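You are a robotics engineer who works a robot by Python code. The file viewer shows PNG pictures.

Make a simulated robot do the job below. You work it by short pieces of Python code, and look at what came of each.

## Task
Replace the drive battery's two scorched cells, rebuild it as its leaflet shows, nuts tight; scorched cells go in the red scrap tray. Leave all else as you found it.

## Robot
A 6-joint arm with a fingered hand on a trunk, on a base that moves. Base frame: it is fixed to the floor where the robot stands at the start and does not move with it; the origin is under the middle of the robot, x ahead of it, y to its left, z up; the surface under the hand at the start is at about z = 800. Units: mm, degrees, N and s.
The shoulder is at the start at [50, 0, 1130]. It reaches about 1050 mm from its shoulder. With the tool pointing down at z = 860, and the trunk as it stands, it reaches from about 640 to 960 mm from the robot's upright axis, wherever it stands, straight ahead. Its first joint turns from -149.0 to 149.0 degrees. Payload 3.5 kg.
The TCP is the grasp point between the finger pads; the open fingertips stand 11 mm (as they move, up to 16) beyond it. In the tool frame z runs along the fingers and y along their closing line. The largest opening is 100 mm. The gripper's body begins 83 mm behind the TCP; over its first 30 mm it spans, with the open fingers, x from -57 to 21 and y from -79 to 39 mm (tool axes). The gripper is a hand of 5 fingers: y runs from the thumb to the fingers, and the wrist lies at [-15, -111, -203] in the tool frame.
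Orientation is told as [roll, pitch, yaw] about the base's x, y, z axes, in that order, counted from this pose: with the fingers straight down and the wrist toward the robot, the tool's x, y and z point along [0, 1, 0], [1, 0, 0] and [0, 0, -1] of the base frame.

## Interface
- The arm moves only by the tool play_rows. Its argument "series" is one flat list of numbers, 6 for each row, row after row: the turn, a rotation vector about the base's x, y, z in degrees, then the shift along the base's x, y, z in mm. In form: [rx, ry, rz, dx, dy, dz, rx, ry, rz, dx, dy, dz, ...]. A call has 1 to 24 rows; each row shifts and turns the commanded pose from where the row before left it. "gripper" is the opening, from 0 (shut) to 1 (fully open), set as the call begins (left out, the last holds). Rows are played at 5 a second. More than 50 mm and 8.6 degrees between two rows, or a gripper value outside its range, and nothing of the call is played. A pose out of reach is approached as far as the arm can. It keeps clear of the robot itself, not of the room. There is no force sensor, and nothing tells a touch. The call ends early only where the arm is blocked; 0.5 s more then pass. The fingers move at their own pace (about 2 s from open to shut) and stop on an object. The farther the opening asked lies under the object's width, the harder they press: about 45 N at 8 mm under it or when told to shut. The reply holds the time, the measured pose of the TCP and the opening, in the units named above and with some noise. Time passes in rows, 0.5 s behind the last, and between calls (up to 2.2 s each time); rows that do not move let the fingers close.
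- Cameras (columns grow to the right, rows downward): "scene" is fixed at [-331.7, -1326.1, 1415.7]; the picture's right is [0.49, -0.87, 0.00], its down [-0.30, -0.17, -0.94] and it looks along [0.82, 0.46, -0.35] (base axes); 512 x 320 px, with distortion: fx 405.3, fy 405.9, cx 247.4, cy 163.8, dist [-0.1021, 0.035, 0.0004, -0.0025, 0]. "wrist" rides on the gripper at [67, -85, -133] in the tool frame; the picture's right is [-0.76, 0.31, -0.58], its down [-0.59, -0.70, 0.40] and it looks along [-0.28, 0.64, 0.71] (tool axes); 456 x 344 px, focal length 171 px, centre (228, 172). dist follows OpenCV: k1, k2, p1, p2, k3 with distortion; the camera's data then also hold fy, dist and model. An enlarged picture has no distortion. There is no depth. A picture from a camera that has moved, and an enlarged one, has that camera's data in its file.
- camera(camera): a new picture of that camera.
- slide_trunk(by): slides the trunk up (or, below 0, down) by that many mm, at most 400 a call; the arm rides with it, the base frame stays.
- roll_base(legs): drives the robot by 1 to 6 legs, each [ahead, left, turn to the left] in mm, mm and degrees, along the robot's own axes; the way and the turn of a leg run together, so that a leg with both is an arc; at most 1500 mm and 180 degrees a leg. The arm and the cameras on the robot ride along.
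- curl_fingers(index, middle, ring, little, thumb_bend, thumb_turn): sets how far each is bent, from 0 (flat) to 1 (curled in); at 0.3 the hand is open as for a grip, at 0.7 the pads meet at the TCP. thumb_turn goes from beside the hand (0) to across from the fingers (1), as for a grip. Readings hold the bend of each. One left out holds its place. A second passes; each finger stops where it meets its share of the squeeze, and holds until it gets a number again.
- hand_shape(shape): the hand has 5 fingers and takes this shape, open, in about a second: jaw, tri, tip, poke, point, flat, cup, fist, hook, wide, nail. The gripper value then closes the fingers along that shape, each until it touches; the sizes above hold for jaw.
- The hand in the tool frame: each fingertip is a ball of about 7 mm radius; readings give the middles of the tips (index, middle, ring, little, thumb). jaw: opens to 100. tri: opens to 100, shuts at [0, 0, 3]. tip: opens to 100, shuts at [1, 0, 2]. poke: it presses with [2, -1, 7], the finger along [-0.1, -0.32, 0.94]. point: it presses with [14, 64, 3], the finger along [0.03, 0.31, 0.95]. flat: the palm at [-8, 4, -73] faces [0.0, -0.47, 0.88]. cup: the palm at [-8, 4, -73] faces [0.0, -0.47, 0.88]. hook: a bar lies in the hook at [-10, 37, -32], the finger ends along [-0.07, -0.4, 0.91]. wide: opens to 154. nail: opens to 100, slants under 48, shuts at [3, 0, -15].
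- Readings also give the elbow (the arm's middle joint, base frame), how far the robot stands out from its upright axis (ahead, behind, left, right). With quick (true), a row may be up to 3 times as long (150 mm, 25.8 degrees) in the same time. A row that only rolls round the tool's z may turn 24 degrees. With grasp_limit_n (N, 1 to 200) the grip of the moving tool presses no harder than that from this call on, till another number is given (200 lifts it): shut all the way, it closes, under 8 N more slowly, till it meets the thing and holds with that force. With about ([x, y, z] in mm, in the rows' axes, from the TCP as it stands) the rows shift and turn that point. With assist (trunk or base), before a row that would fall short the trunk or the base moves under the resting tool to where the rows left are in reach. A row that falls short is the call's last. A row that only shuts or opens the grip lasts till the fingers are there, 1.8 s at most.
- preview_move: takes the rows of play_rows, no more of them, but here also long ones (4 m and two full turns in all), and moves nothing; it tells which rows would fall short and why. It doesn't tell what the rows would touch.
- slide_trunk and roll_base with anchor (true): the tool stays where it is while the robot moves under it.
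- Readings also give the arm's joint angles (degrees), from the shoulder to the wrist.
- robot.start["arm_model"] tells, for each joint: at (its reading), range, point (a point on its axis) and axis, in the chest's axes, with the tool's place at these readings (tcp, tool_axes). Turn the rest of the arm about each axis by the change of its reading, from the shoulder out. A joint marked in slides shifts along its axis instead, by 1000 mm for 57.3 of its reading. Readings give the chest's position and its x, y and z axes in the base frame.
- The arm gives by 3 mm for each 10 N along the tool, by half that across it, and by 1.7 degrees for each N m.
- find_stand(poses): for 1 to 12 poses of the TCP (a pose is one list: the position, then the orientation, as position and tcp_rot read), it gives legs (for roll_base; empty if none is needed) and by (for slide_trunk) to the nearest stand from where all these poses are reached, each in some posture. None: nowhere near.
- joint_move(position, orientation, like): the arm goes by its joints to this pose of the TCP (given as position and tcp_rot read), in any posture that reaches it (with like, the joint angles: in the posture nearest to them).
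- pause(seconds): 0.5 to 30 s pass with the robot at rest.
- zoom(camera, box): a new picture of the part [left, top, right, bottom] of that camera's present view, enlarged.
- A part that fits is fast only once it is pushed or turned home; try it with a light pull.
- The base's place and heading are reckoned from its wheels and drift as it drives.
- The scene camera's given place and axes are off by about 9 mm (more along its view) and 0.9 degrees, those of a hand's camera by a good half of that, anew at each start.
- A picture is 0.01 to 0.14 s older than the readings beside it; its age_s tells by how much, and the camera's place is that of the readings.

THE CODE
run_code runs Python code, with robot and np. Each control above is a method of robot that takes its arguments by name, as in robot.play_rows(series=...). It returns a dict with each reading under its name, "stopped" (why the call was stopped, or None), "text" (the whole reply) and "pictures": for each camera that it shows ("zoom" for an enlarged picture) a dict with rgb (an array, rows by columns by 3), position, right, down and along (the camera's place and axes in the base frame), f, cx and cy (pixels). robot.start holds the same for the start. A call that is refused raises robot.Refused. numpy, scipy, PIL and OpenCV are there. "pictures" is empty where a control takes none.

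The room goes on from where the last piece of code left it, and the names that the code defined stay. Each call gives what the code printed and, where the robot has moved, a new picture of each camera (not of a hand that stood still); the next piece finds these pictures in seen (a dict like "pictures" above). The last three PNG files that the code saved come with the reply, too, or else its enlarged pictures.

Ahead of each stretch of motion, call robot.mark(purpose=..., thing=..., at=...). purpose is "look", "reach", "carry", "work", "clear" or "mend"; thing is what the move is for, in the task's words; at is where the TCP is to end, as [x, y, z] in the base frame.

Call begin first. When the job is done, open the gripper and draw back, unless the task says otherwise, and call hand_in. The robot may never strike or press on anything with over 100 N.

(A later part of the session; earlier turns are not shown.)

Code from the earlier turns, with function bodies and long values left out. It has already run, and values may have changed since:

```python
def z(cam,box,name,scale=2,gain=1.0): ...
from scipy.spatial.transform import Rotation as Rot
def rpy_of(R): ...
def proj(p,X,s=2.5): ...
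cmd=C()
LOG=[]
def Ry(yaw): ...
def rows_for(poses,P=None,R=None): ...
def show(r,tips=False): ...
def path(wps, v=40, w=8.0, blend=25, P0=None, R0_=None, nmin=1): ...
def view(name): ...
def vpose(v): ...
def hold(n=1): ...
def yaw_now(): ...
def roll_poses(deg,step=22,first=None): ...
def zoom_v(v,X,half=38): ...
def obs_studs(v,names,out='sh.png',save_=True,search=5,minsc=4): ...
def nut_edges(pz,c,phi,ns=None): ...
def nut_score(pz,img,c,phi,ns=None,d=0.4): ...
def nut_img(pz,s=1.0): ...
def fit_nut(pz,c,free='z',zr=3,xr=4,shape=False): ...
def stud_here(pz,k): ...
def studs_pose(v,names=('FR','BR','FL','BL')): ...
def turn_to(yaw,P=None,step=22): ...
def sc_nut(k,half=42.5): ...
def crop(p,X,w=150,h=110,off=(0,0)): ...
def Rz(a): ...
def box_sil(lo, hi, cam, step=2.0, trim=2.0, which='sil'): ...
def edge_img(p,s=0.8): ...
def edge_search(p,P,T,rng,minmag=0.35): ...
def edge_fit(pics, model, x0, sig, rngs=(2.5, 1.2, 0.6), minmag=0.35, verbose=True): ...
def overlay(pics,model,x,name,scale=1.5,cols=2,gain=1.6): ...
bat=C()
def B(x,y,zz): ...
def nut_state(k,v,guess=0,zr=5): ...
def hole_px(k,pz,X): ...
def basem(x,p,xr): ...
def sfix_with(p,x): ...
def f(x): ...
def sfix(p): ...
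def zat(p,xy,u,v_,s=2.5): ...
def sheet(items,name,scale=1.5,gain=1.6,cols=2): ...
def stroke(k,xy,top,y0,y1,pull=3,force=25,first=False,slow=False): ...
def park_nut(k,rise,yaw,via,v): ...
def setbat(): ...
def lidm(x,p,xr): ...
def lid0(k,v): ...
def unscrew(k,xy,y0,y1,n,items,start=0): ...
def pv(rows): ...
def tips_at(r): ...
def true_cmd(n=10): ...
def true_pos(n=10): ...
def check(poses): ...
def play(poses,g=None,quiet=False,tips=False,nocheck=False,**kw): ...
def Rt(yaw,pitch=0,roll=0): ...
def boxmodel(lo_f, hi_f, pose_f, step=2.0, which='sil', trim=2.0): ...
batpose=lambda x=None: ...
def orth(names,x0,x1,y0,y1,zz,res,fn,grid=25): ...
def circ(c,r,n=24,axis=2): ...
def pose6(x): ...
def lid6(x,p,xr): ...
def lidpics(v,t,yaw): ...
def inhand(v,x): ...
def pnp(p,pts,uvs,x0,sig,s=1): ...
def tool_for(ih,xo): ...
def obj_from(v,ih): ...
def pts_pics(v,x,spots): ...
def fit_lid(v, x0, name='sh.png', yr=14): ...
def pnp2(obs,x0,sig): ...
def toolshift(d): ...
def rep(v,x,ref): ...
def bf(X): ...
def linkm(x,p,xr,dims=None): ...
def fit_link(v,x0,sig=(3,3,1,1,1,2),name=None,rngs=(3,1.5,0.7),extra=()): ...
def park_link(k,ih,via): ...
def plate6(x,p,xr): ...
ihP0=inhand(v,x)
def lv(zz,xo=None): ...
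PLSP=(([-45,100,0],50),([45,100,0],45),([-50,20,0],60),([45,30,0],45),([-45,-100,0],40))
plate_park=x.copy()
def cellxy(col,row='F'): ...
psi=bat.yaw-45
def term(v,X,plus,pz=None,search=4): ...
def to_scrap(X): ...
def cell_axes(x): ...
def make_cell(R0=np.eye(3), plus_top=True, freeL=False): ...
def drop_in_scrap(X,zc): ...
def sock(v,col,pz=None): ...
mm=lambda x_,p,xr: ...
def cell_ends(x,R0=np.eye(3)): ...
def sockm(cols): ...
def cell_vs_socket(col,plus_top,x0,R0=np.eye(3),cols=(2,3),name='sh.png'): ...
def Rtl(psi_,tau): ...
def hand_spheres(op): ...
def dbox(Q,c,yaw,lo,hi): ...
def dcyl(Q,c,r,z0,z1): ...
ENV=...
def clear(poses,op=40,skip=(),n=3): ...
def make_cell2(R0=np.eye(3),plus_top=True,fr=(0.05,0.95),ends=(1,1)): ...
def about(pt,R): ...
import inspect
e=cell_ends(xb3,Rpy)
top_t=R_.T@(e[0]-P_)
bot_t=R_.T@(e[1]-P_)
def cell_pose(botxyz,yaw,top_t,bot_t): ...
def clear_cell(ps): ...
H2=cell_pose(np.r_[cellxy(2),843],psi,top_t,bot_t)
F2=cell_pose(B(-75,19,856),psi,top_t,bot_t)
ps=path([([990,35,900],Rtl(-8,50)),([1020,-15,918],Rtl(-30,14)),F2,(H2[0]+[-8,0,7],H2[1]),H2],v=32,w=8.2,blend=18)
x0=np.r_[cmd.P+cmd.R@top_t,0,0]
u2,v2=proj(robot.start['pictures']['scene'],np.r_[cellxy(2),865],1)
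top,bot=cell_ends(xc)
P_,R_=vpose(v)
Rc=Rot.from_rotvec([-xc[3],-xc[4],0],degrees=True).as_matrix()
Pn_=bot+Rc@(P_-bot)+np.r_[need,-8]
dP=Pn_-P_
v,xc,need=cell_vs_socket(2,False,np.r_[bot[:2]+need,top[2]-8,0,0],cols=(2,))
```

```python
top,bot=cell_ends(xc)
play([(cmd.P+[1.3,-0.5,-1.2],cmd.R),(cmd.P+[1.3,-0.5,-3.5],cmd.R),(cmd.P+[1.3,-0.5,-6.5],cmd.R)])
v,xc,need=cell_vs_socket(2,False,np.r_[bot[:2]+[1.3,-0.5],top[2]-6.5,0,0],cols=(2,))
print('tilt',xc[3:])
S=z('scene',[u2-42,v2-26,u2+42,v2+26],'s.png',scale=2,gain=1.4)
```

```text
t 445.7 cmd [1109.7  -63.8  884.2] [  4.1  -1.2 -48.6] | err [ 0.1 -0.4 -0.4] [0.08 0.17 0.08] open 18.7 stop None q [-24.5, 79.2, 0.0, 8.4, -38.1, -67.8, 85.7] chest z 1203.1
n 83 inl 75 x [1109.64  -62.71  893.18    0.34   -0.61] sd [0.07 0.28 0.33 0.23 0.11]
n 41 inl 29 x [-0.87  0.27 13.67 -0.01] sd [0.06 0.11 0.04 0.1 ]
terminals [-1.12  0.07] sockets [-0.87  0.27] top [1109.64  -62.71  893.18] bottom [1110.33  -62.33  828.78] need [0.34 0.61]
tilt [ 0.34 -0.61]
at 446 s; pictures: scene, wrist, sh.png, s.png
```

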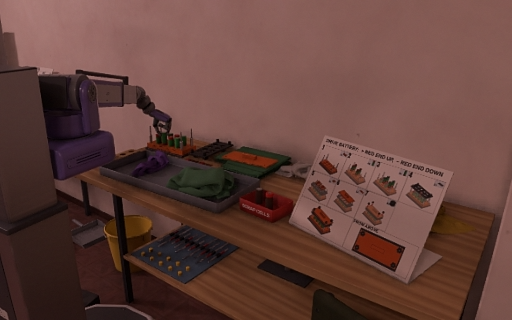

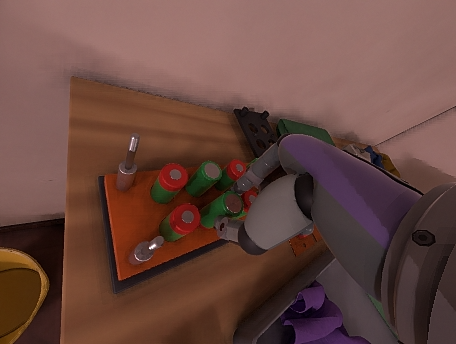

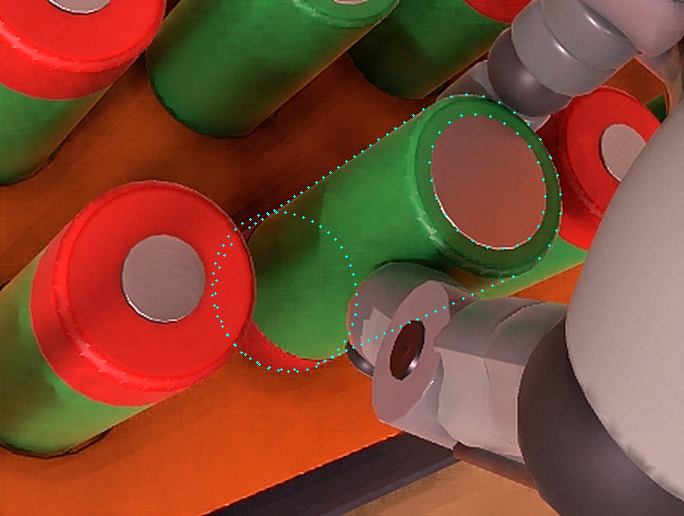

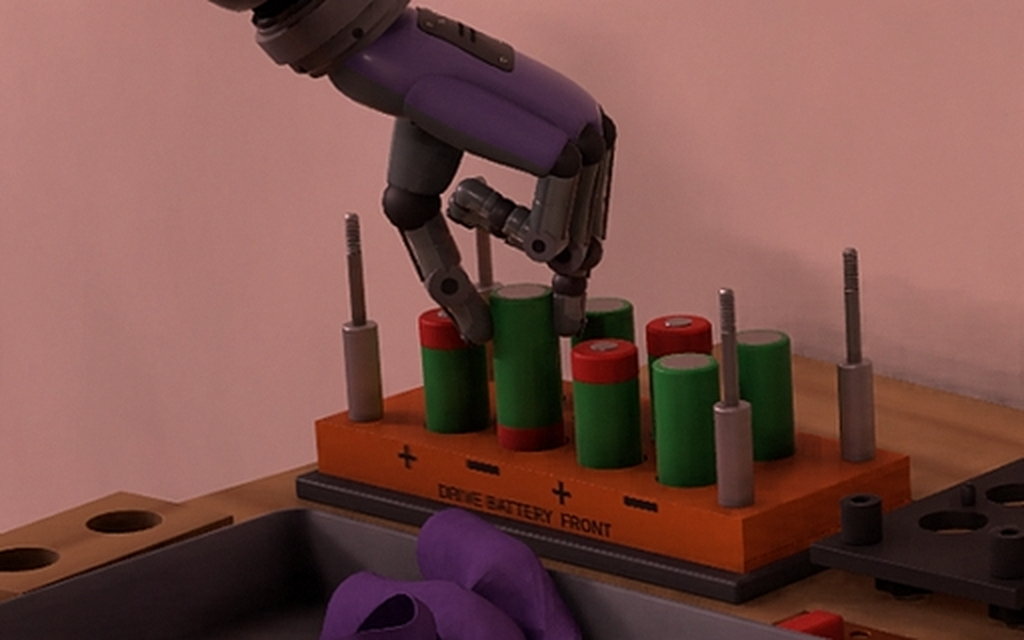

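```python
robot.mark(purpose='work',thing='second new cell, pushed home in socket 2',at=(cmd.P+[1,0.8,-15.3]).tolist())
top,bot=cell_ends(xc)
ps=[(cmd.P+[1.0*f,0.9*f,d],cmd.R) for f,d in ((0.6,-3),(1,-8),(1,-12.5),(1,-15.2))]
clear(ps,op=30,n=4)
play(ps,tips=True)
v,xc,need=cell_vs_socket(2,False,np.r_[top[:2]+[1,0.8],879.3,0,0],cols=(2,))
print('tilt',xc[3:]); P_,R_=vpose(v); print('top in tool',R_.T@(xc[:3]-P_))
S=z('scene',[u2-42,v2-26,u2+42,v2+26],'s.png',scale=2,gain=1.4)
```

```text
[('cell3F', (np.float64(6.5), 3, 12)), ('cell1F', (np.float64(10.6), 3, 7)), ('cell2B', (np.float64(11.0), 3, 1)), ('cell3B', (np.float64(11.5), 3, 1))]
t 446.9 cmd [1110.7  -62.9  869. ] [  4.1  -1.2 -48.6] | err [ 0.  -0.1  1.3] [ 0.28  0.09 -0.12] open 18.7 stop None q [-24.6, 77.9, 0.0, 8.8, -38.4, -66.9, 86.6] chest z 1203.1
  tips [[1.1, 14.4, 2.0], [-7.2, -15.9, -47.5], [-22.7, -19.9, -55.0], [-31.5, -16.8, -61.8], [0.0, -19.8, 2.6]] bend [0.63, 1.0, 1.0, 1.0, 0.61, 1.0]
n 73 inl 63 x [1111.33  -61.31  878.52   -0.99    0.43] sd [0.07 0.29 0.34 0.31 0.16]
n 34 inl 26 x [-1.78 -1.02 13.73  0.01] sd [0.08 0.1  0.04 0.1 ]
terminals [-1.3  -0.25] sockets [-1.78 -1.02] top [1111.33  -61.31  878.52] bottom [1110.85  -62.43  814.13] need [-0.72 -0.1 ]
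tilt [-0.99  0.43]
top in tool [ 2.11 -0.78 -8.67]
at 447 s; pictures: scene, wrist, sh.png, s.png
```

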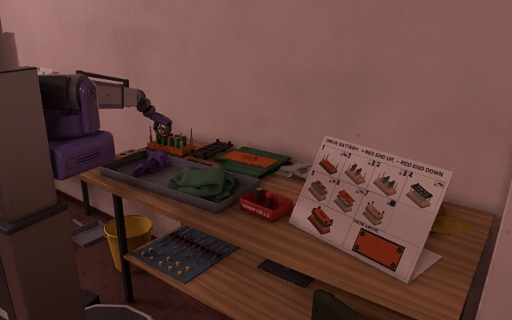

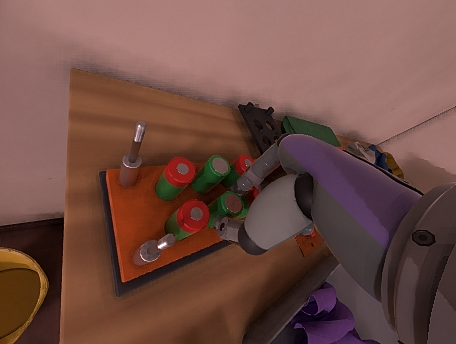

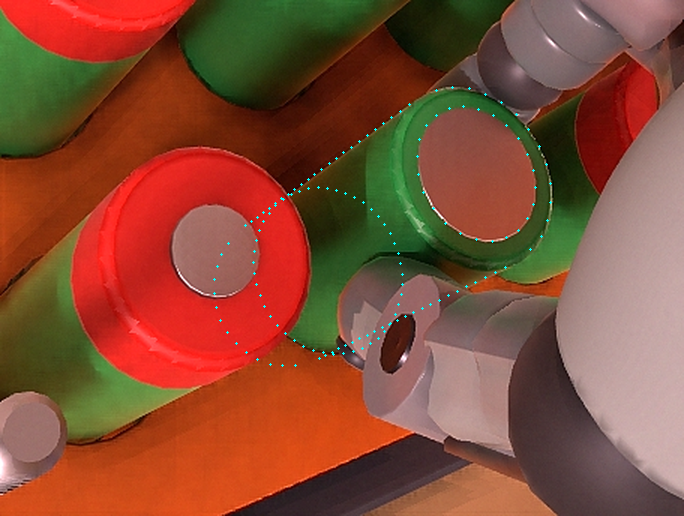

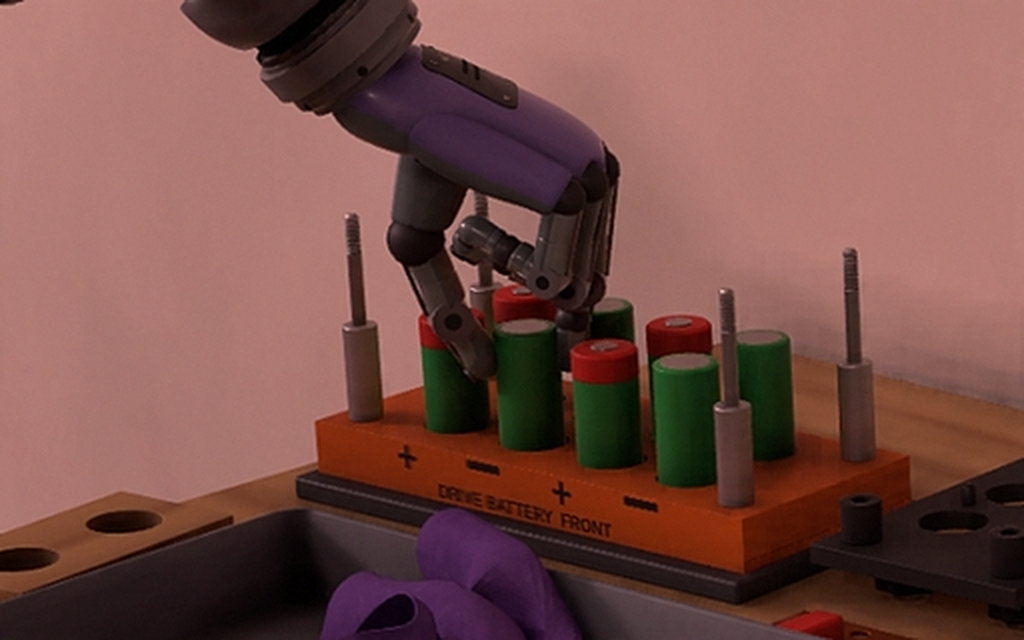

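```python
robot.mark(purpose='clear',thing='second new cell',at=[1112,-64,935])
ps=hold(1)+[(cmd.P+[0,0,1.5],cmd.R),(cmd.P+[0,0,12],cmd.R),(cmd.P+[0,0,35],cmd.R)]
clear(ps,op=40,n=3)
play(ps,g=0.40)
v=view('cell2in')
for c,r_ in ((1,'F'),(2,'F'),(3,'F'),(1,'B'),(2,'B'),(3,'B')):
    X=np.r_[cellxy(c,r_),880.0 if c%2 else 879.5]; cc,rr,sc=term(v,X,c%2); print(c,r_,(cc-X).round(2),round(rr,2),round(sc,1))
S=z('scene',[u2-42,v2-26,u2+42,v2+26],'s.png',scale=2,gain=1.4)
# earlier plate handling, from the log
for i,(P,R,r) in enumerate(LOG):
    if r.get('shape')=='tri' and r['opening']>80 and 250<r['time_s']<400: print(i,r['time_s'],P.round(1),rpy_of(R).round(1),r['opening'],r['bend'],[r['fingertips'][j] for j in (0,1,4)])
```

```text
[('cell3F', (np.float64(6.5), 0, 12)), ('cell3B', (np.float64(7.6), 0, 1)), ('cell1F', (np.float64(10.7), 2, 5))]
t 453.1 cmd [1110.7  -62.9  904. ] [  4.1  -1.2 -48.6] | err [0.1 1.1 0.5] [ 0.36  0.15 -0.02] open 33.4 stop None q [-24.6, 81.0, 0.0, 8.3, -37.6, -69.3, 84.6] chest z 1203.1
1 F [-0.5   1.05  0.  ] 5.45 8.8
2 F [-0.35  1.55  0.  ] 9.55 6.0
3 F [-1.25  2.05  0.  ] 5.45 8.5
1 B [-0.6   0.55  0.  ] 5.45 9.6
2 B [-0.45  0.4   0.  ] 9.5 7.5
3 B [-0.85  1.4   0.  ] 5.4 9.1
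113 350.5 [1132.3  -84.5  877.8] [ 0.   0.  -3.5] 96.4 [0.3, 0.32, 0.98, 1.0, 0.31, 0.98] [[8.4, 55.0, 0.6], [-9.9, 54.4, 4.1], [-0.1, -55.3, 3.1]]
114 352.3 [1132.3  -84.5  899.8] [ 0.   0.  -3.5] 96.9 [0.31, 0.32, 1.0, 1.0, 0.31, 0.98] [[8.4, 55.0, 0.6], [-9.9, 54.4, 4.1], [-0.1, -55.3, 3.1]]
115 354.0 [1132.1  -84.8  940.6] [ 2.2  0.  -3.5] 96.9 [0.31, 0.32, 1.0, 1.0, 0.31, 0.98] [[8.4, 55.0, 0.6], [-9.9, 54.4, 4.1], [-0.1, -55.3, 3.1]]
116 358.0 [1196.6 -274.9  843.7] [  3.1  -0.4 -93.4] 96.9 [0.32, 0.32, 1.0, 1.0, 0.31, 0.98] [[8.4, 55.0, 0.6], [-8.3, 53.9, 3.6], [0.7, -55.2, 2.5]]
117 359.2 [1196.4 -274.9  822.2] [  3.8  -0.2 -93.4] 96.9 [0.32, 0.32, 1.0, 1.0, 0.31, 0.98] [[8.4, 55.0, 0.6], [-8.3, 53.9, 3.6], [0.7, -55.2, 2.5]]
119 363.6 [1109.1 -103.8  934.5] [  0.    0.  -48.5] 99.3 [0.3, 0.3, 0.94, 0.96, 0.29, 0.98] [[8.2, 56.2, -0.4], [-8.7, 56.4, 3.8], [0.0, -57.9, 2.2]]
at 454 s; pictures: scene, wrist, s.png
```

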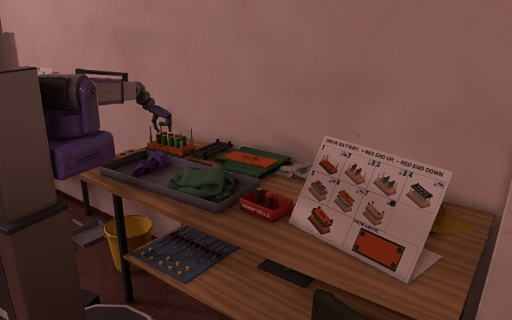

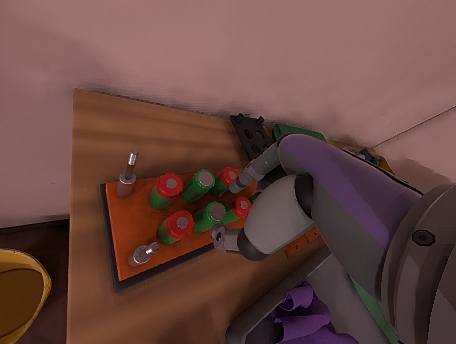

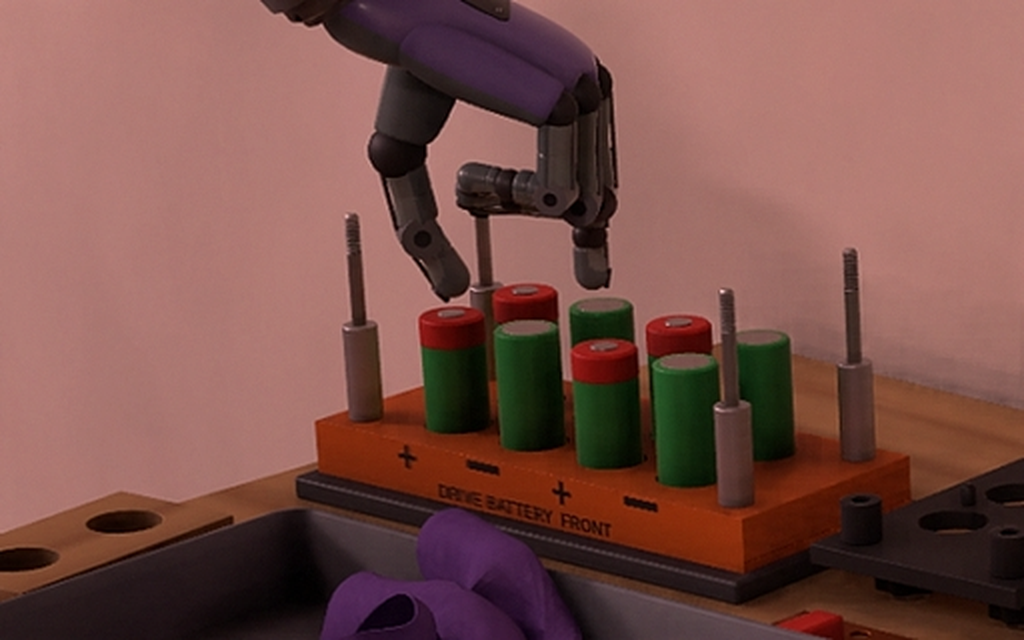

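```python
ENV['cell2F']=(lambda c:(lambda Q:dcyl(Q,c,13,832,880)))(cellxy(2)) if 'dcyl' in globals() else None
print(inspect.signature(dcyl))
try: print(ENV['cell2F'](np.array([[1111.,-62,900]])), ENV['cell3F'](np.array([[1109.,-104,900]])))
except Exception as e_: print(e_); ENV.pop('cell2F')
Gp=tool_for(ihP0,np.r_[plate_park[:3],0,0,plate_park[5]]); print(Gp[0],rpy_of(Gp[1]))
ps=path([([1118,-85,945],Ry(-54)),([1178,-230,950],Ry(-82)),(Gp[0]+[0,-3,85],Gp[1]),(Gp[0]+[0,0,48],Gp[1])],v=42,w=8,blend=22)
clear(ps,op=100,n=4); clear([Gp],op=112,n=4)
robot.mark(purpose='reach',thing='black plate',at=Gp[0].tolist())
play(ps,g=1.0)
r=robot.hand_shape(shape='tri'); cmd.r=r
r=robot.curl_fingers(index=.24,middle=.24,thumb_bend=.24); cmd.r=r; show(r,True)
v=view('plate_again'); pics=pts_pics(v,plate_park,PLSP)
xp,sd=edge_fit(pics,plate6,plate_park,[3,3,1,.5,.5,2],rngs=(3,1.5,.7))
overlay(pics,plate6,xp,'sh.png',scale=0.8,cols=3,gain=2.5)
```

```text
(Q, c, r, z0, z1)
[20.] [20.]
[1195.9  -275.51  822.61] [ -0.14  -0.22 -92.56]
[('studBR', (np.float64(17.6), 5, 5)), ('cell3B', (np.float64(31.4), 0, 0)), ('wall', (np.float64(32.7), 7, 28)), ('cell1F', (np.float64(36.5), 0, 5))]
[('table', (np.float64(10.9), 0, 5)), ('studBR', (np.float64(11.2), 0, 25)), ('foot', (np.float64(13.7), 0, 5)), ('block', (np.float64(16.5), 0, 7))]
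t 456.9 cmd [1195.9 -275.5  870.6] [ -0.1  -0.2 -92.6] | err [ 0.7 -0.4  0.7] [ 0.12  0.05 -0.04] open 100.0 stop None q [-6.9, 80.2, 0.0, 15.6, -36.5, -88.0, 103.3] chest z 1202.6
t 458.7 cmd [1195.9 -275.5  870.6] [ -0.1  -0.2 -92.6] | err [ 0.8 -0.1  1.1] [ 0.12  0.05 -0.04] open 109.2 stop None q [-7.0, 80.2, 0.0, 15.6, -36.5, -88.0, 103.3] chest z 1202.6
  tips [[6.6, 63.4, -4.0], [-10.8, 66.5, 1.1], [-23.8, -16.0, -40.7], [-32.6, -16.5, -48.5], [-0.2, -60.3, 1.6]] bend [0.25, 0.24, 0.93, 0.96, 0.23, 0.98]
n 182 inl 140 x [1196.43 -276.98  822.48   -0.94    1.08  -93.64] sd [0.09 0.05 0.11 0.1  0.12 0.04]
at 459 s; pictures: scene, wrist, sh.png
```

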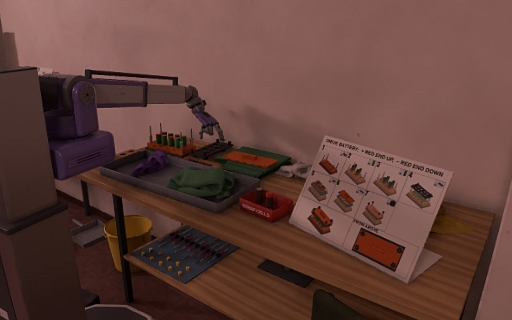

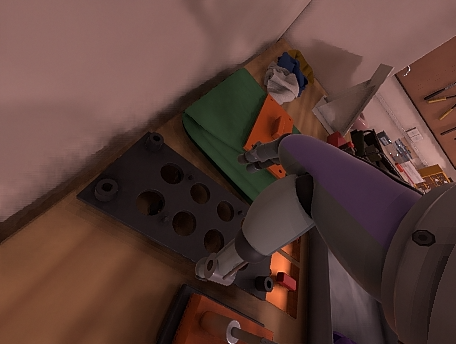

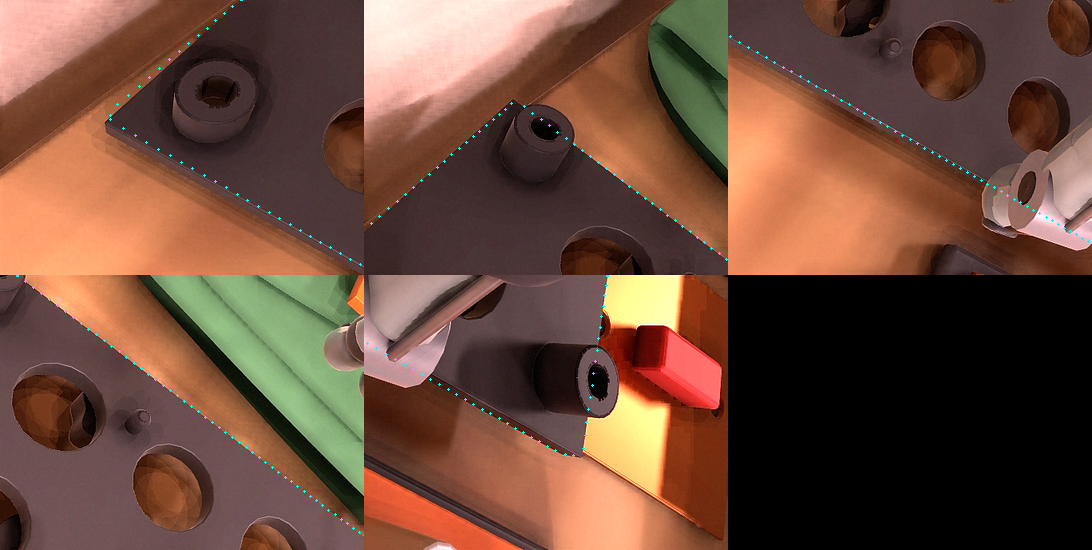

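```python
PD=dict(rb=9.5,rh=4.5,hb=15.5,rw=11.5)
def plateF(x,p,xr,pd=None,sil=True):
    pd=pd or PD
    R,t=pose6(xr); cam=R.T@(p['position']-t); Ps=[];Ts=[]
    if sil:
        P,T=box_sil([-50,-115,-8],[50,115,0],cam,step=4); Ps.append(P);Ts.append(T)
    for sx in(-36,36):
        for sy in(-100,100):
            P,T=circ([sx,sy,pd['hb']],pd['rh'],14); Ps.append(P);Ts.append(T)
            P,T=circ([sx,sy,pd['hb']],pd['rb'],24); Ps.append(P);Ts.append(T)
    for sx in(-21,21):
        for sy in(-63,-21,21,63):
            P,T=circ([sx,sy,0],pd['rw'],20); Ps.append(P);Ts.append(T)
    R,t=pose6(x); return np.concatenate(Ps)@R.T+t,np.concatenate(Ts)@R.T
pics2=pts_pics(v,plate_park,(([-36,100,10],24),([36,100,10],20),([-36,-100,10],20),([0,45,0],42)))
overlay(pics2,plateF,plate_park,'sh.png',scale=1.3,cols=2,gain=3)
```

```text
at 459 s; pictures: sh.png
```

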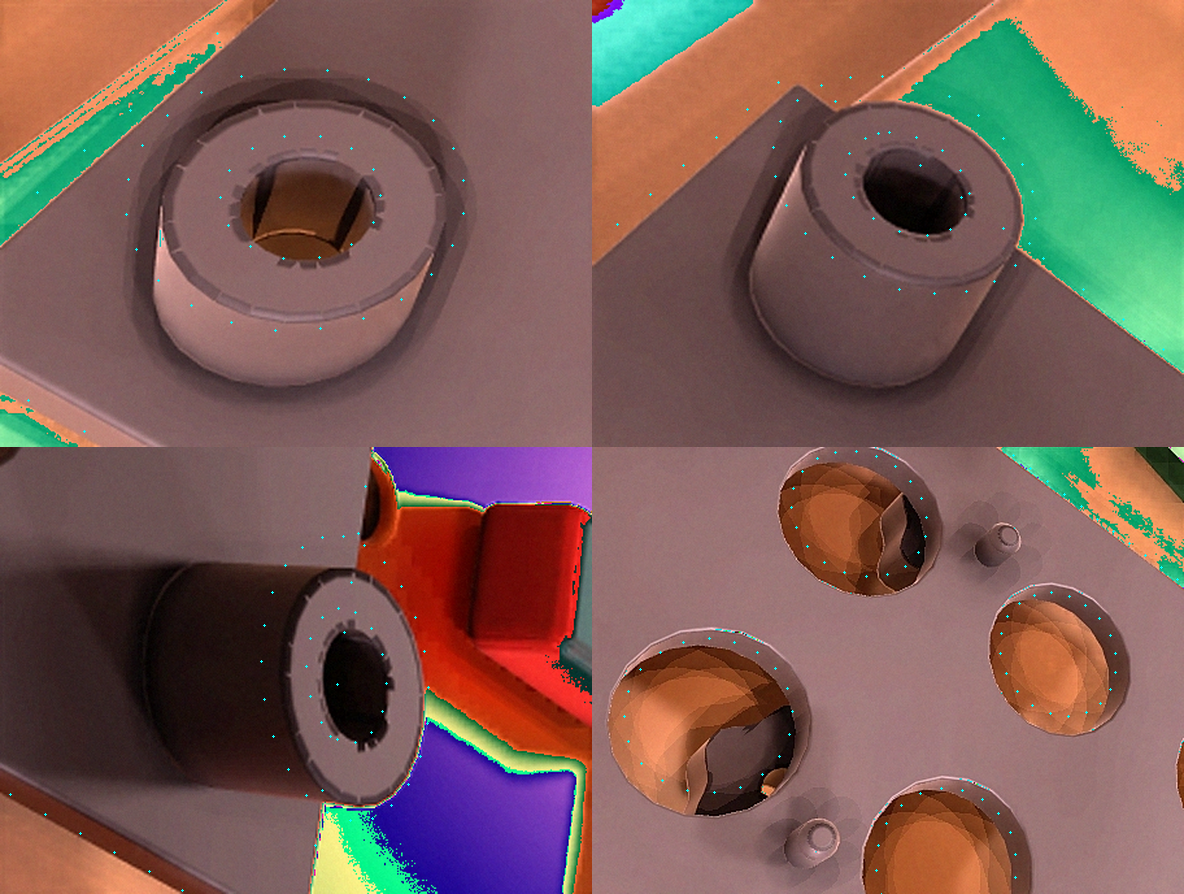

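```python
PD=dict(rb=8.0,rh=3.9,hb=15.5,rw=13.7)
def plateS(x,p,xr):
    return plateF(x[:6],p,xr[:6],dict(rb=x[6],rh=x[7],hb=x[8],rw=x[9]))
allp=pics+pics2
xs_,sd=edge_fit(allp,plateS,np.r_[plate_park,8,3.9,15.5,13.7],[2,2,1,.3,.3,1,.5,.5,1,.5],rngs=(1.5,1.0,.6,.4),minmag=0.25)
overlay(pics2,plateS,xs_,'sh.png',scale=1.3,cols=2,gain=3.0)
overlay(pics,plateS,xs_,'sh2.png',scale=0.9,cols=3,gain=2.5)
```

```text
n 607 inl 558 x [1195.58 -275.31  824.      0.17    0.2   -92.74    7.96    3.74   16.29
   13.96] sd [0.02 0.03 0.06 0.04 0.06 0.02 0.03 0.03 0.07 0.02]
at 459 s; pictures: sh.png, sh2.png
```

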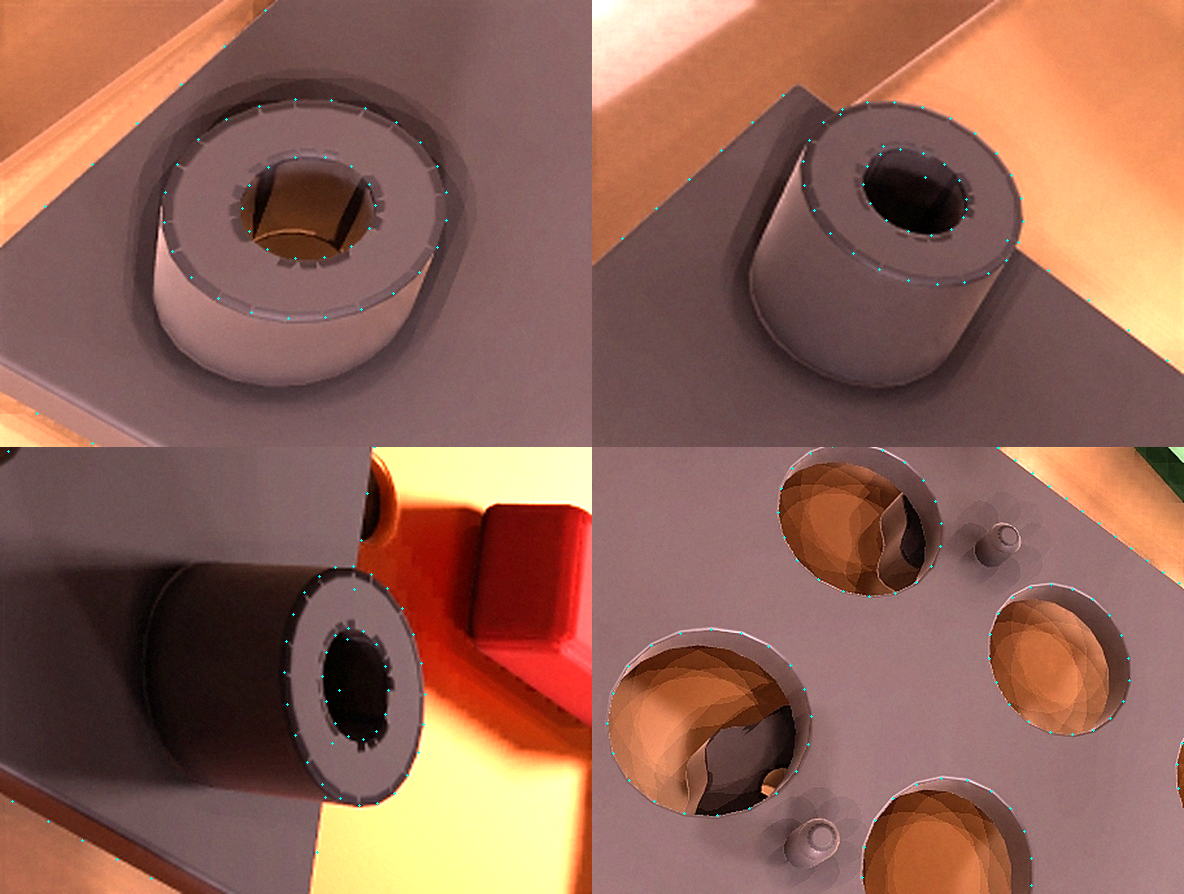

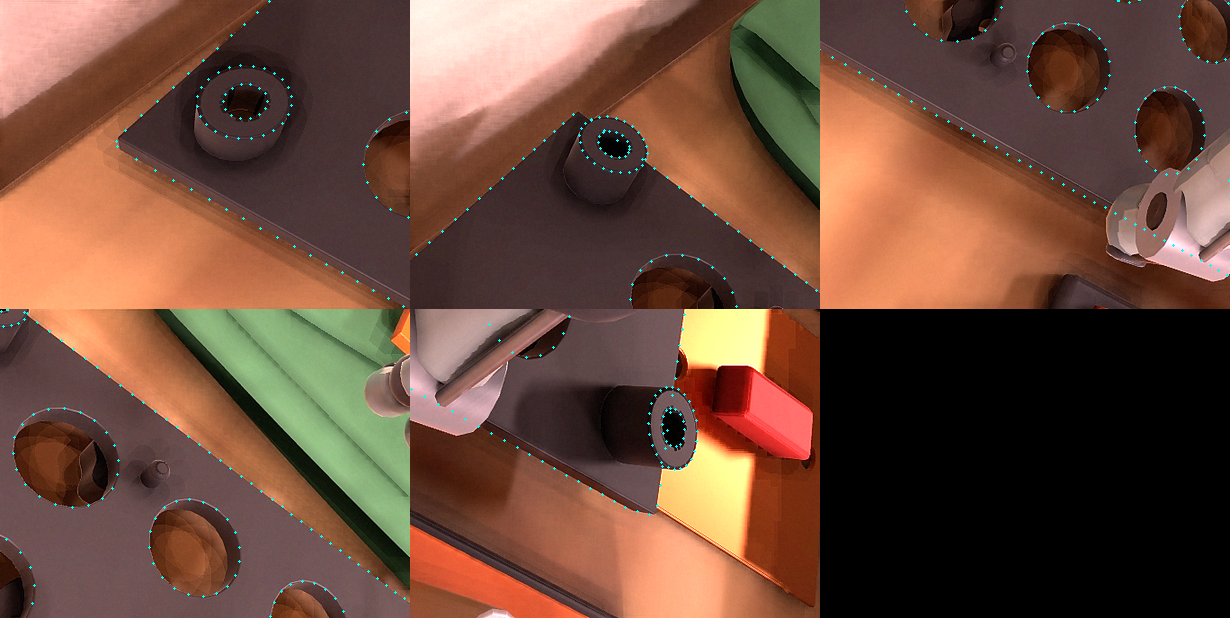

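```python
def plateF(x,p,xr,pd=None,sil=True):
    pd=pd or PD
    R,t=pose6(xr); cam=R.T@(p['position']-t); Ps=[];Ts=[]
    if sil:
        P,T=box_sil([-50,-115,-7],[50,115,0],cam,step=4); P=P*[pd['hx']/50,pd['hy']/115,pd['th']/7]; Ps.append(P);Ts.append(T)
    for sx in(-36,36):
        for sy in(-100,100):
            P,T=circ([sx,sy,pd['hb']],pd['rh'],14); Ps.append(P);Ts.append(T)
            P,T=circ([sx,sy,pd['hb']],pd['rb'],24); Ps.append(P);Ts.append(T)
    for sx in(-21,21):
        for sy in(-63,-21,21,63):
            P,T=circ([sx,sy,0],pd['rw'],20); Ps.append(P);Ts.append(T)
    R,t=pose6(x); return np.concatenate(Ps)@R.T+t,np.concatenate(Ts)@R.T
def plateS(x,p,xr):
    return plateF(x[:6],p,xr[:6],dict(rb=x[6],rh=x[7],hb=x[8],rw=x[9],th=x[10],hx=x[11],hy=x[12]))
xs2,sd=edge_fit(allp,plateS,np.r_[xs_,6,50,115],[2,2,1,.3,.3,1,.5,.5,1,.5,2,.5,.5],rngs=(1.0,.6,.4),minmag=0.25)
PD=dict(zip(['rb','rh','hb','rw','th','hx','hy'],xs2[6:])); print(PD)
overlay(pics,plateS,xs2,'sh2.png',scale=0.9,cols=3,gain=2.5)
print(inhand(v,xs2[:6]), vpose(v)[0])
```

```text
n 605 inl 564 x [1195.61 -275.08  824.41    0.33    0.32  -92.7     7.96    3.74   16.06
   13.97    7.51   49.85  114.79] sd [0.02 0.05 0.09 0.05 0.08 0.02 0.03 0.03 0.09 0.02 0.39 0.06 0.06]
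{'rb': np.float64(7.960003984411207), 'rh': np.float64(3.740143991401723), 'hb': np.float64(16.06426788195204), 'rw': np.float64(13.966720012463961), 'th': np.float64(7.511794199366129), 'hx': np.float64(49.85464129628878), 'hy': np.float64(114.79353161390011)}
(array([[-0.  ,  1.  , -0.01],
       [ 1.  ,  0.  ,  0.01],
       [ 0.01, -0.01, -1.  ]]), array([-0.29, -0.65, 47.01])) [1196.08 -275.67  871.42]
at 459 s; pictures: sh2.png
```

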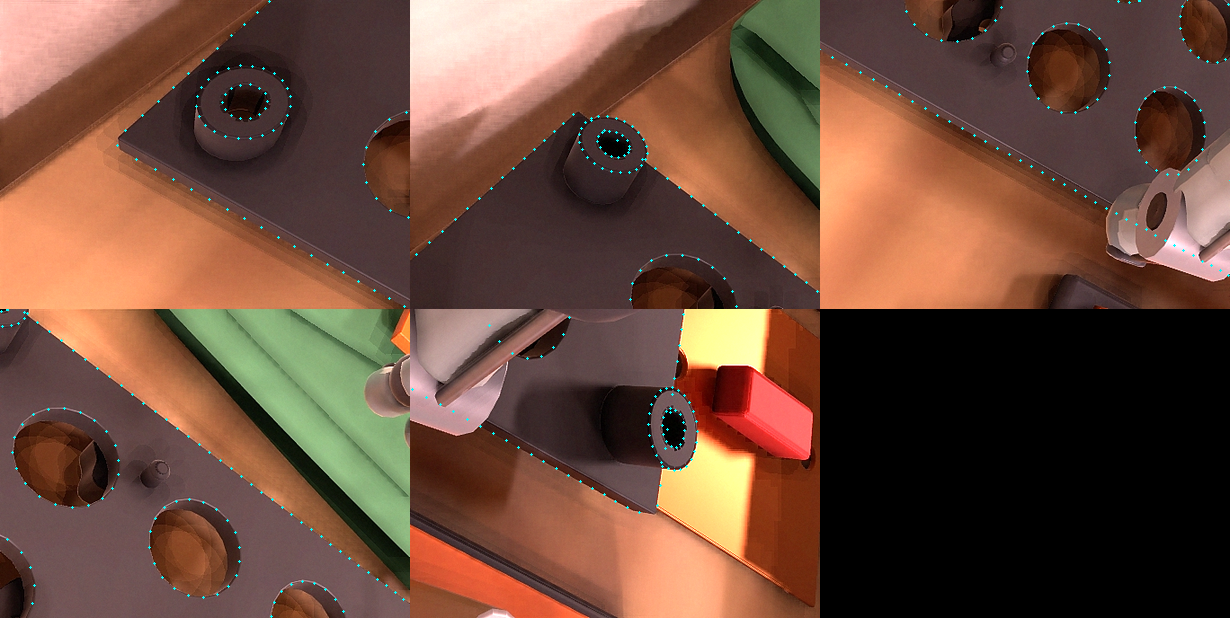

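```python
xp=xs2[:6].copy()
pe=pts_pics(v,xp,(([-50,105,0],16),([-50,40,0],16),([-50,-105,0],16),([50,40,0],16)))
overlay(pe,plateF,xp,'sh.png',scale=1.2,cols=2,gain=2.0)
u3,v3=proj(robot.start['pictures']['scene'],[1196,-275,830],1)
S=z('scene',[u3-42,v3-26,u3+42,v3+26],'s.png',scale=2,gain=1.8)
```

```text
at 459 s; pictures: sh.png, s.png
```

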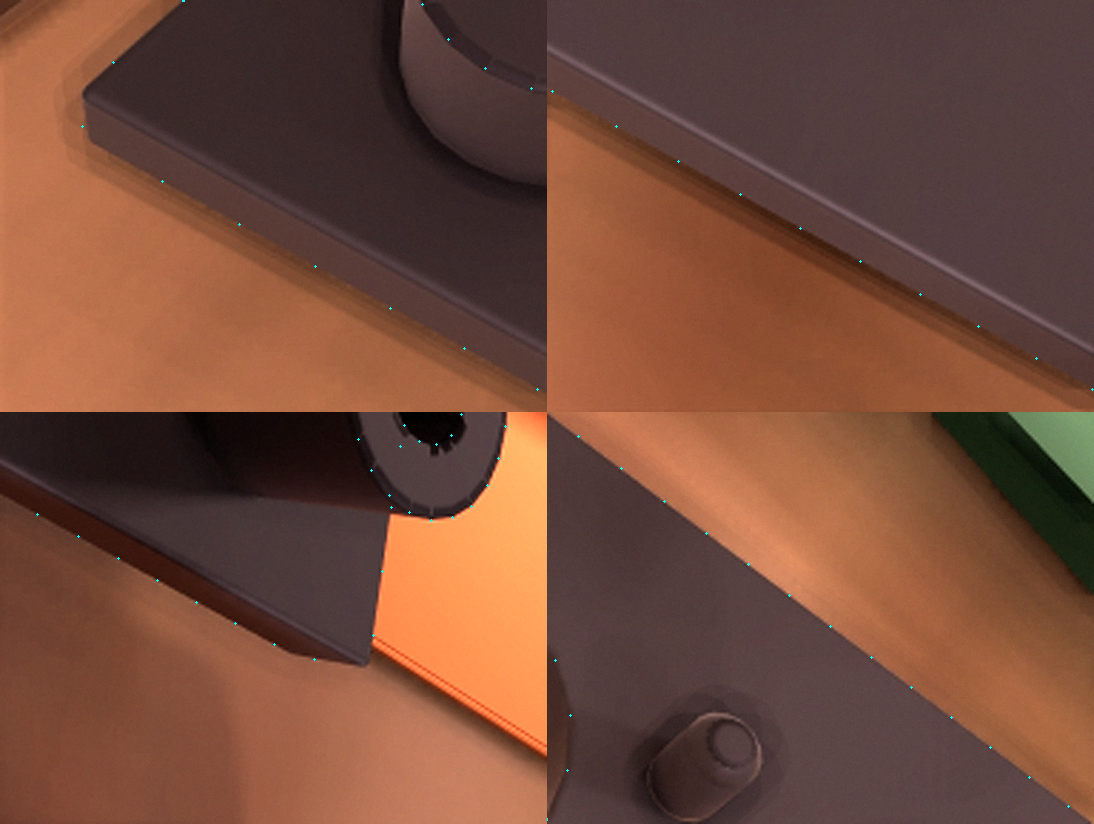

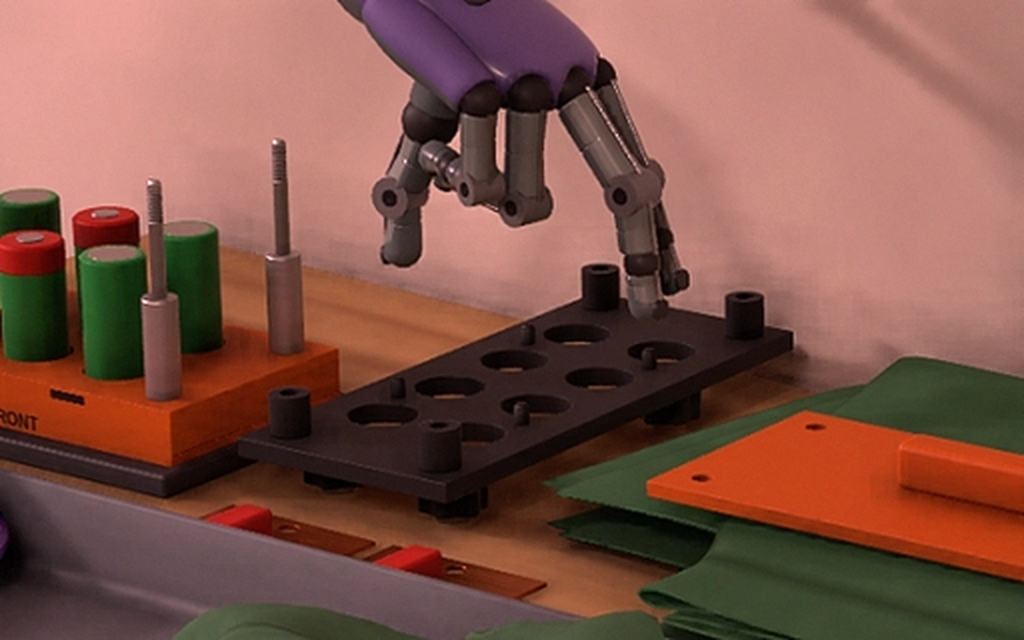

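```python
Gt=np.array([1195.7,-274.9,821.7]); Rg_=Ry(-92.7)
play([(np.r_[Gt[:2],Gt[2]+d],Rg_) for d in (36,16,5,0)],tips=True)
v=view('plate_grip2'); PSP2=(([-36,100,10],30),([36,100,10],26),([-36,-100,10],24),([0,60,0],45),([-45,30,0],40))
def fit_plate(v,x0,sig=(2,2,1.5,2,2,2),rngs=(2,1,.6,.4),name='sh.png',extra=()):
    pics=pts_pics(v,x0,PSP2); x,sd=edge_fit(pics+list(extra),plateF,x0,sig,rngs=rngs,minmag=0.25)
    if name: overlay(pics,plateF,x,name,scale=0.8,cols=3,gain=2.4)
    return x
xp=fit_plate(v,xp); ih=rep(v,xp,ihP0)
```

```text
t 460.0 cmd [1195.7 -274.9  821.7] [  0.    0.  -92.7] | err [-0.1  0.7 -0.7] [-0.  -0.1  0.1] open 109.8 stop None q [-7.0, 76.5, 0.0, 16.1, -36.5, -84.8, 105.8] chest z 1202.6
  tips [[6.6, 63.4, -4.0], [-11.3, 67.1, 2.5], [-23.8, -16.0, -40.7], [-32.6, -16.5, -48.5], [-0.2, -60.3, 1.6]] bend [0.24, 0.24, 0.93, 0.96, 0.23, 0.98]
n 237 inl 228 x [1195.25 -275.64  824.68    0.22    0.35  -92.69] sd [0.03 0.04 0.05 0.05 0.08 0.03]
in hand [-0.49  0.59 -3.29] turn [ 0.05  0.07 -0.08]
at 460 s; pictures: scene, wrist, sh.png
```

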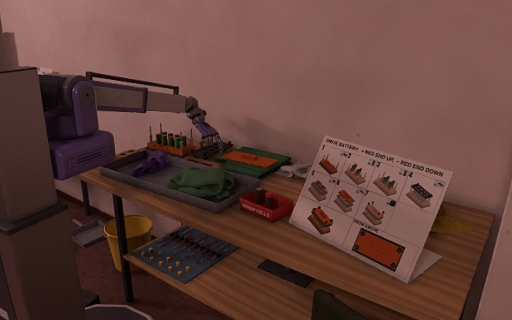

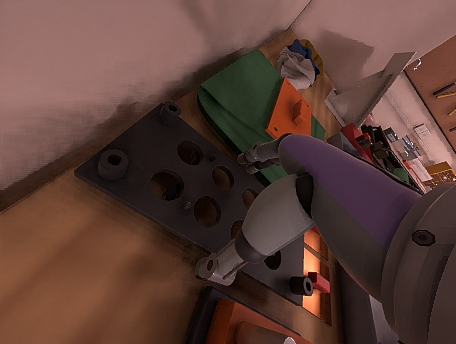

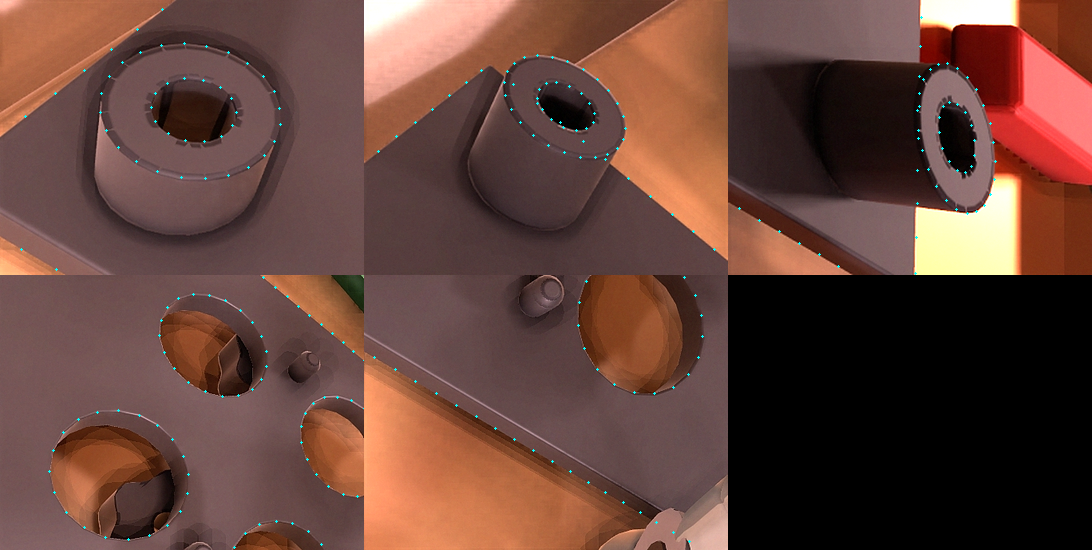

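```python
Pg=cmd.P+[0,0,1.1]
play([(Pg,cmd.R)]+[(Pg,cmd.R)]*3,g=0,grasp_limit_n=18,tips=True)
robot.mark(purpose='carry',thing='black plate onto the four studs',at=[1131.3,-84.2,878])
play([(Pg+[0,0,d],cmd.R) for d in (3,10,24)],tips=True)
v=view('plate_up2'); v['load']=1
xp2=fit_plate(v,obj_from(v,ih),sig=(2,2,2,4,3,3),rngs=(4,2,1,.5)); ih=rep(v,xp2,ihP0)
S=z('scene',[u3-42,v3-26,u3+42,v3+26],'s.png',scale=2,gain=1.8)
```

```text
t 461.4 cmd [1195.7 -274.9  822.8] [  0.    0.  -92.7] | err [-0.4 -1.   0.1] [-0.  -0.1  0.2] open 96.9 stop None q [-7.0, 76.6, 0.0, 16.0, -36.6, -84.8, 105.7] chest z 1202.6
  tips [[9.3, 55.2, -0.4], [-8.6, 54.4, 3.4], [-23.0, -18.9, -47.7], [-31.7, -17.7, -56.7], [0.6, -55.6, 2.8]] bend [0.31, 0.32, 0.98, 1.0, 0.31, 0.98]
t 462.4 cmd [1195.7 -274.9  846.8] [  0.    0.  -92.7] | err [0.  0.2 0.5] [ 0.1 -0.1 -0. ] open 97.2 stop None q [-7.0, 78.5, 0.0, 15.8, -36.4, -86.4, 104.7] chest z 1202.6
  tips [[9.3, 55.2, -0.4], [-8.6, 54.4, 3.4], [-22.7, -20.1, -53.8], [-31.3, -17.3, -63.4], [1.4, -54.7, 3.0]] bend [0.31, 0.32, 1.0, 1.0, 0.31, 0.98]
n 244 inl 223 x [1195.95 -274.69  849.15   -1.95    0.38  -92.87] sd [0.03 0.04 0.05 0.05 0.08 0.03]
in hand [ 0.74 -0.14 -1.09] turn [ 0.07 -2.15 -0.  ]
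at 462 s; pictures: scene, wrist, sh.png, s.png
```

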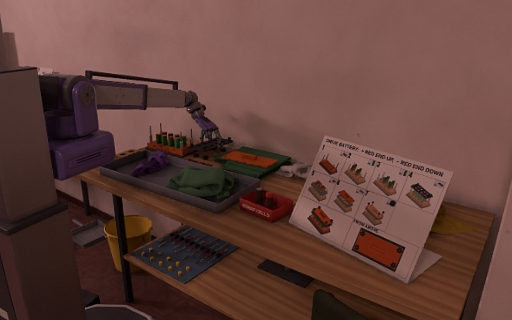

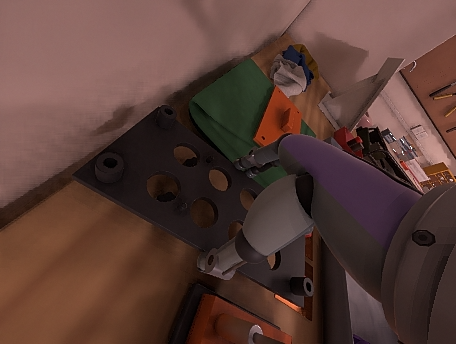

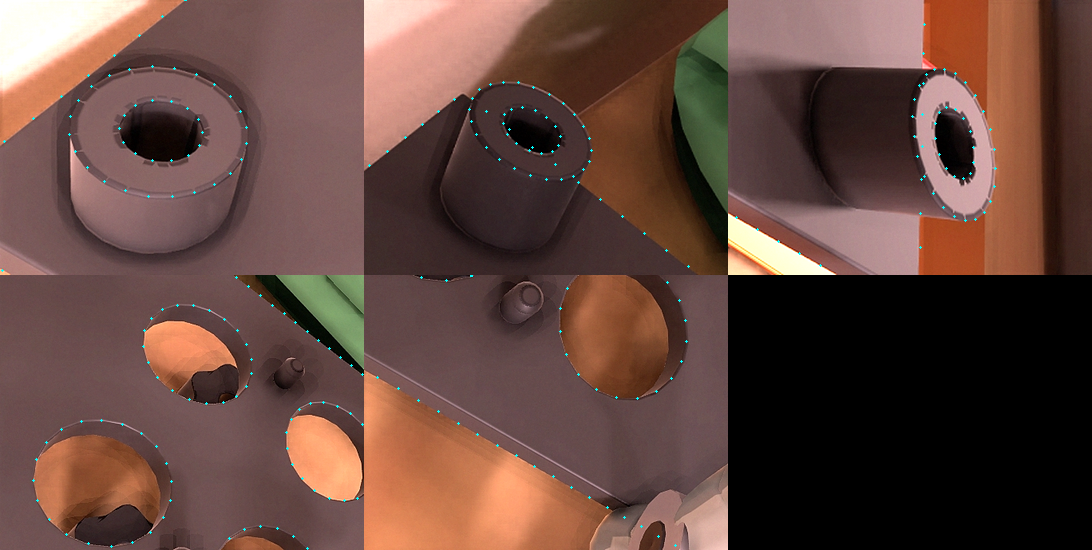

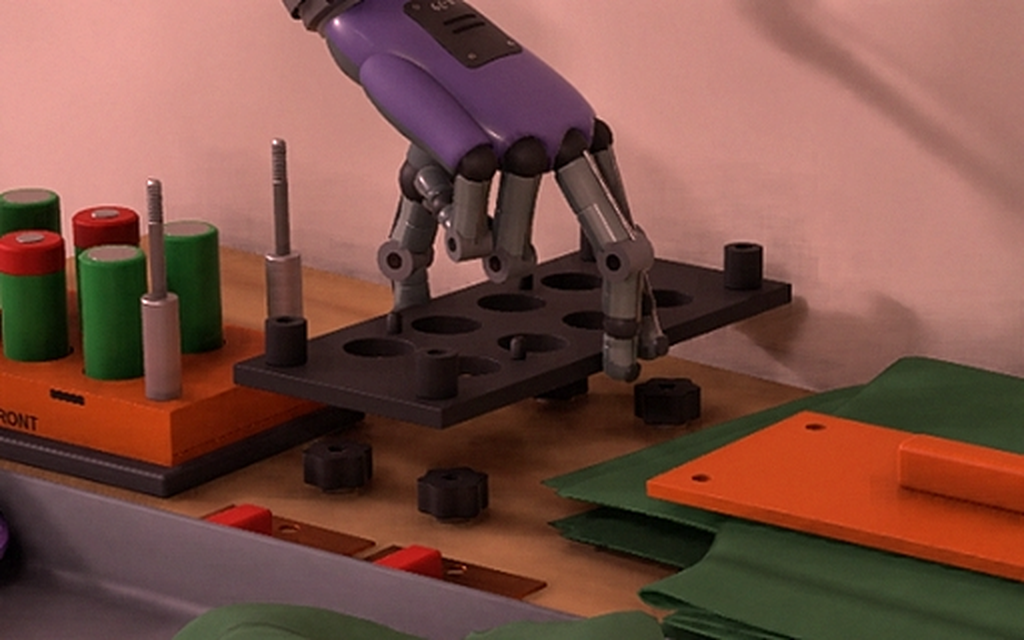

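```python
def clear_box(ps,ih,lo,hi,n=4):
    g=np.array([[a,b,c] for a in np.linspace(lo[0],hi[0],11) for b in np.linspace(lo[1],hi[1],24) for c in (lo[2],hi[2])]); res={}
    for i,(P,R) in enumerate(ps):
        Q=(g@ih[0].T+ih[1])@R.T+P
        for k,f in ENV.items():
            d=f(Q).min()
            if k not in res or d<res[k][0]: res[k]=(round(float(d),1),i)
    print(sorted(res.items(),key=lambda a:a[1][0])[:n])
bx,by=bat.c[:2]; byaw=bat.yaw
wps=[tool_for(ih,w) for w in ([1190,-278,900,0,0,-92],[1178,-272,952,0,0,-86],[1140,-130,956,0,0,-20],[bx,by,948,0,0,byaw],[bx,by,935,0,0,byaw])]
ps=path(wps,v=30,w=7,blend=16)
clear_box(ps,ih,[-50,-115,-8],[50,115,0]); clear(ps,op=100,n=3); print(len(ps))
play(ps,tips=True)
v=view('plate_hover'); v['load']=1
xp3=fit_plate(v,obj_from(v,ih),sig=(2,2,2,4,3,3),rngs=(4,2,1,.5)); ih=rep(v,xp3,ihP0)
u4,v4=proj(robot.start['pictures']['scene'],[1131,-100,915],1)
S=z('scene',[u4-42,v4-26,u4+42,v4+26],'s.png',scale=2,gain=1.8)
```

```text
[('wall', (5.1, 0)), ('studFR', (9.6, 16)), ('studBR', (9.6, 16)), ('studFL', (9.6, 16))]
[('studBR', (np.float64(23.5), 5, 5)), ('block', (np.float64(31.7), 0, 5)), ('wall', (np.float64(36.9), 0, 28))]
17
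t 466.3 cmd [1131.4  -84.9  933.9] [ 2.  -0.3 -3.3] | err [ 1.1  0.7 -1.1] [-0.09  0.19 -0.07] open 97.3 stop None q [-15.1, 83.6, 0.0, 6.4, -12.9, -48.1, 24.7] chest z 1202.6
  tips [[9.3, 55.2, -0.4], [-8.6, 54.4, 3.4], [-22.7, -19.1, -54.8], [-31.3, -17.3, -63.4], [1.4, -54.7, 3.0]] bend [0.31, 0.32, 1.0, 1.0, 0.31, 0.98]
n 237 inl 225 x [1131.93  -83.66  933.95   -1.25    0.31   -3.7 ] sd [0.04 0.03 0.05 0.05 0.08 0.03]
in hand [ 0.87 -0.17 -0.84] turn [ 0.19 -3.2   0.14]
at 466 s; pictures: scene, wrist, sh.png, s.png
```

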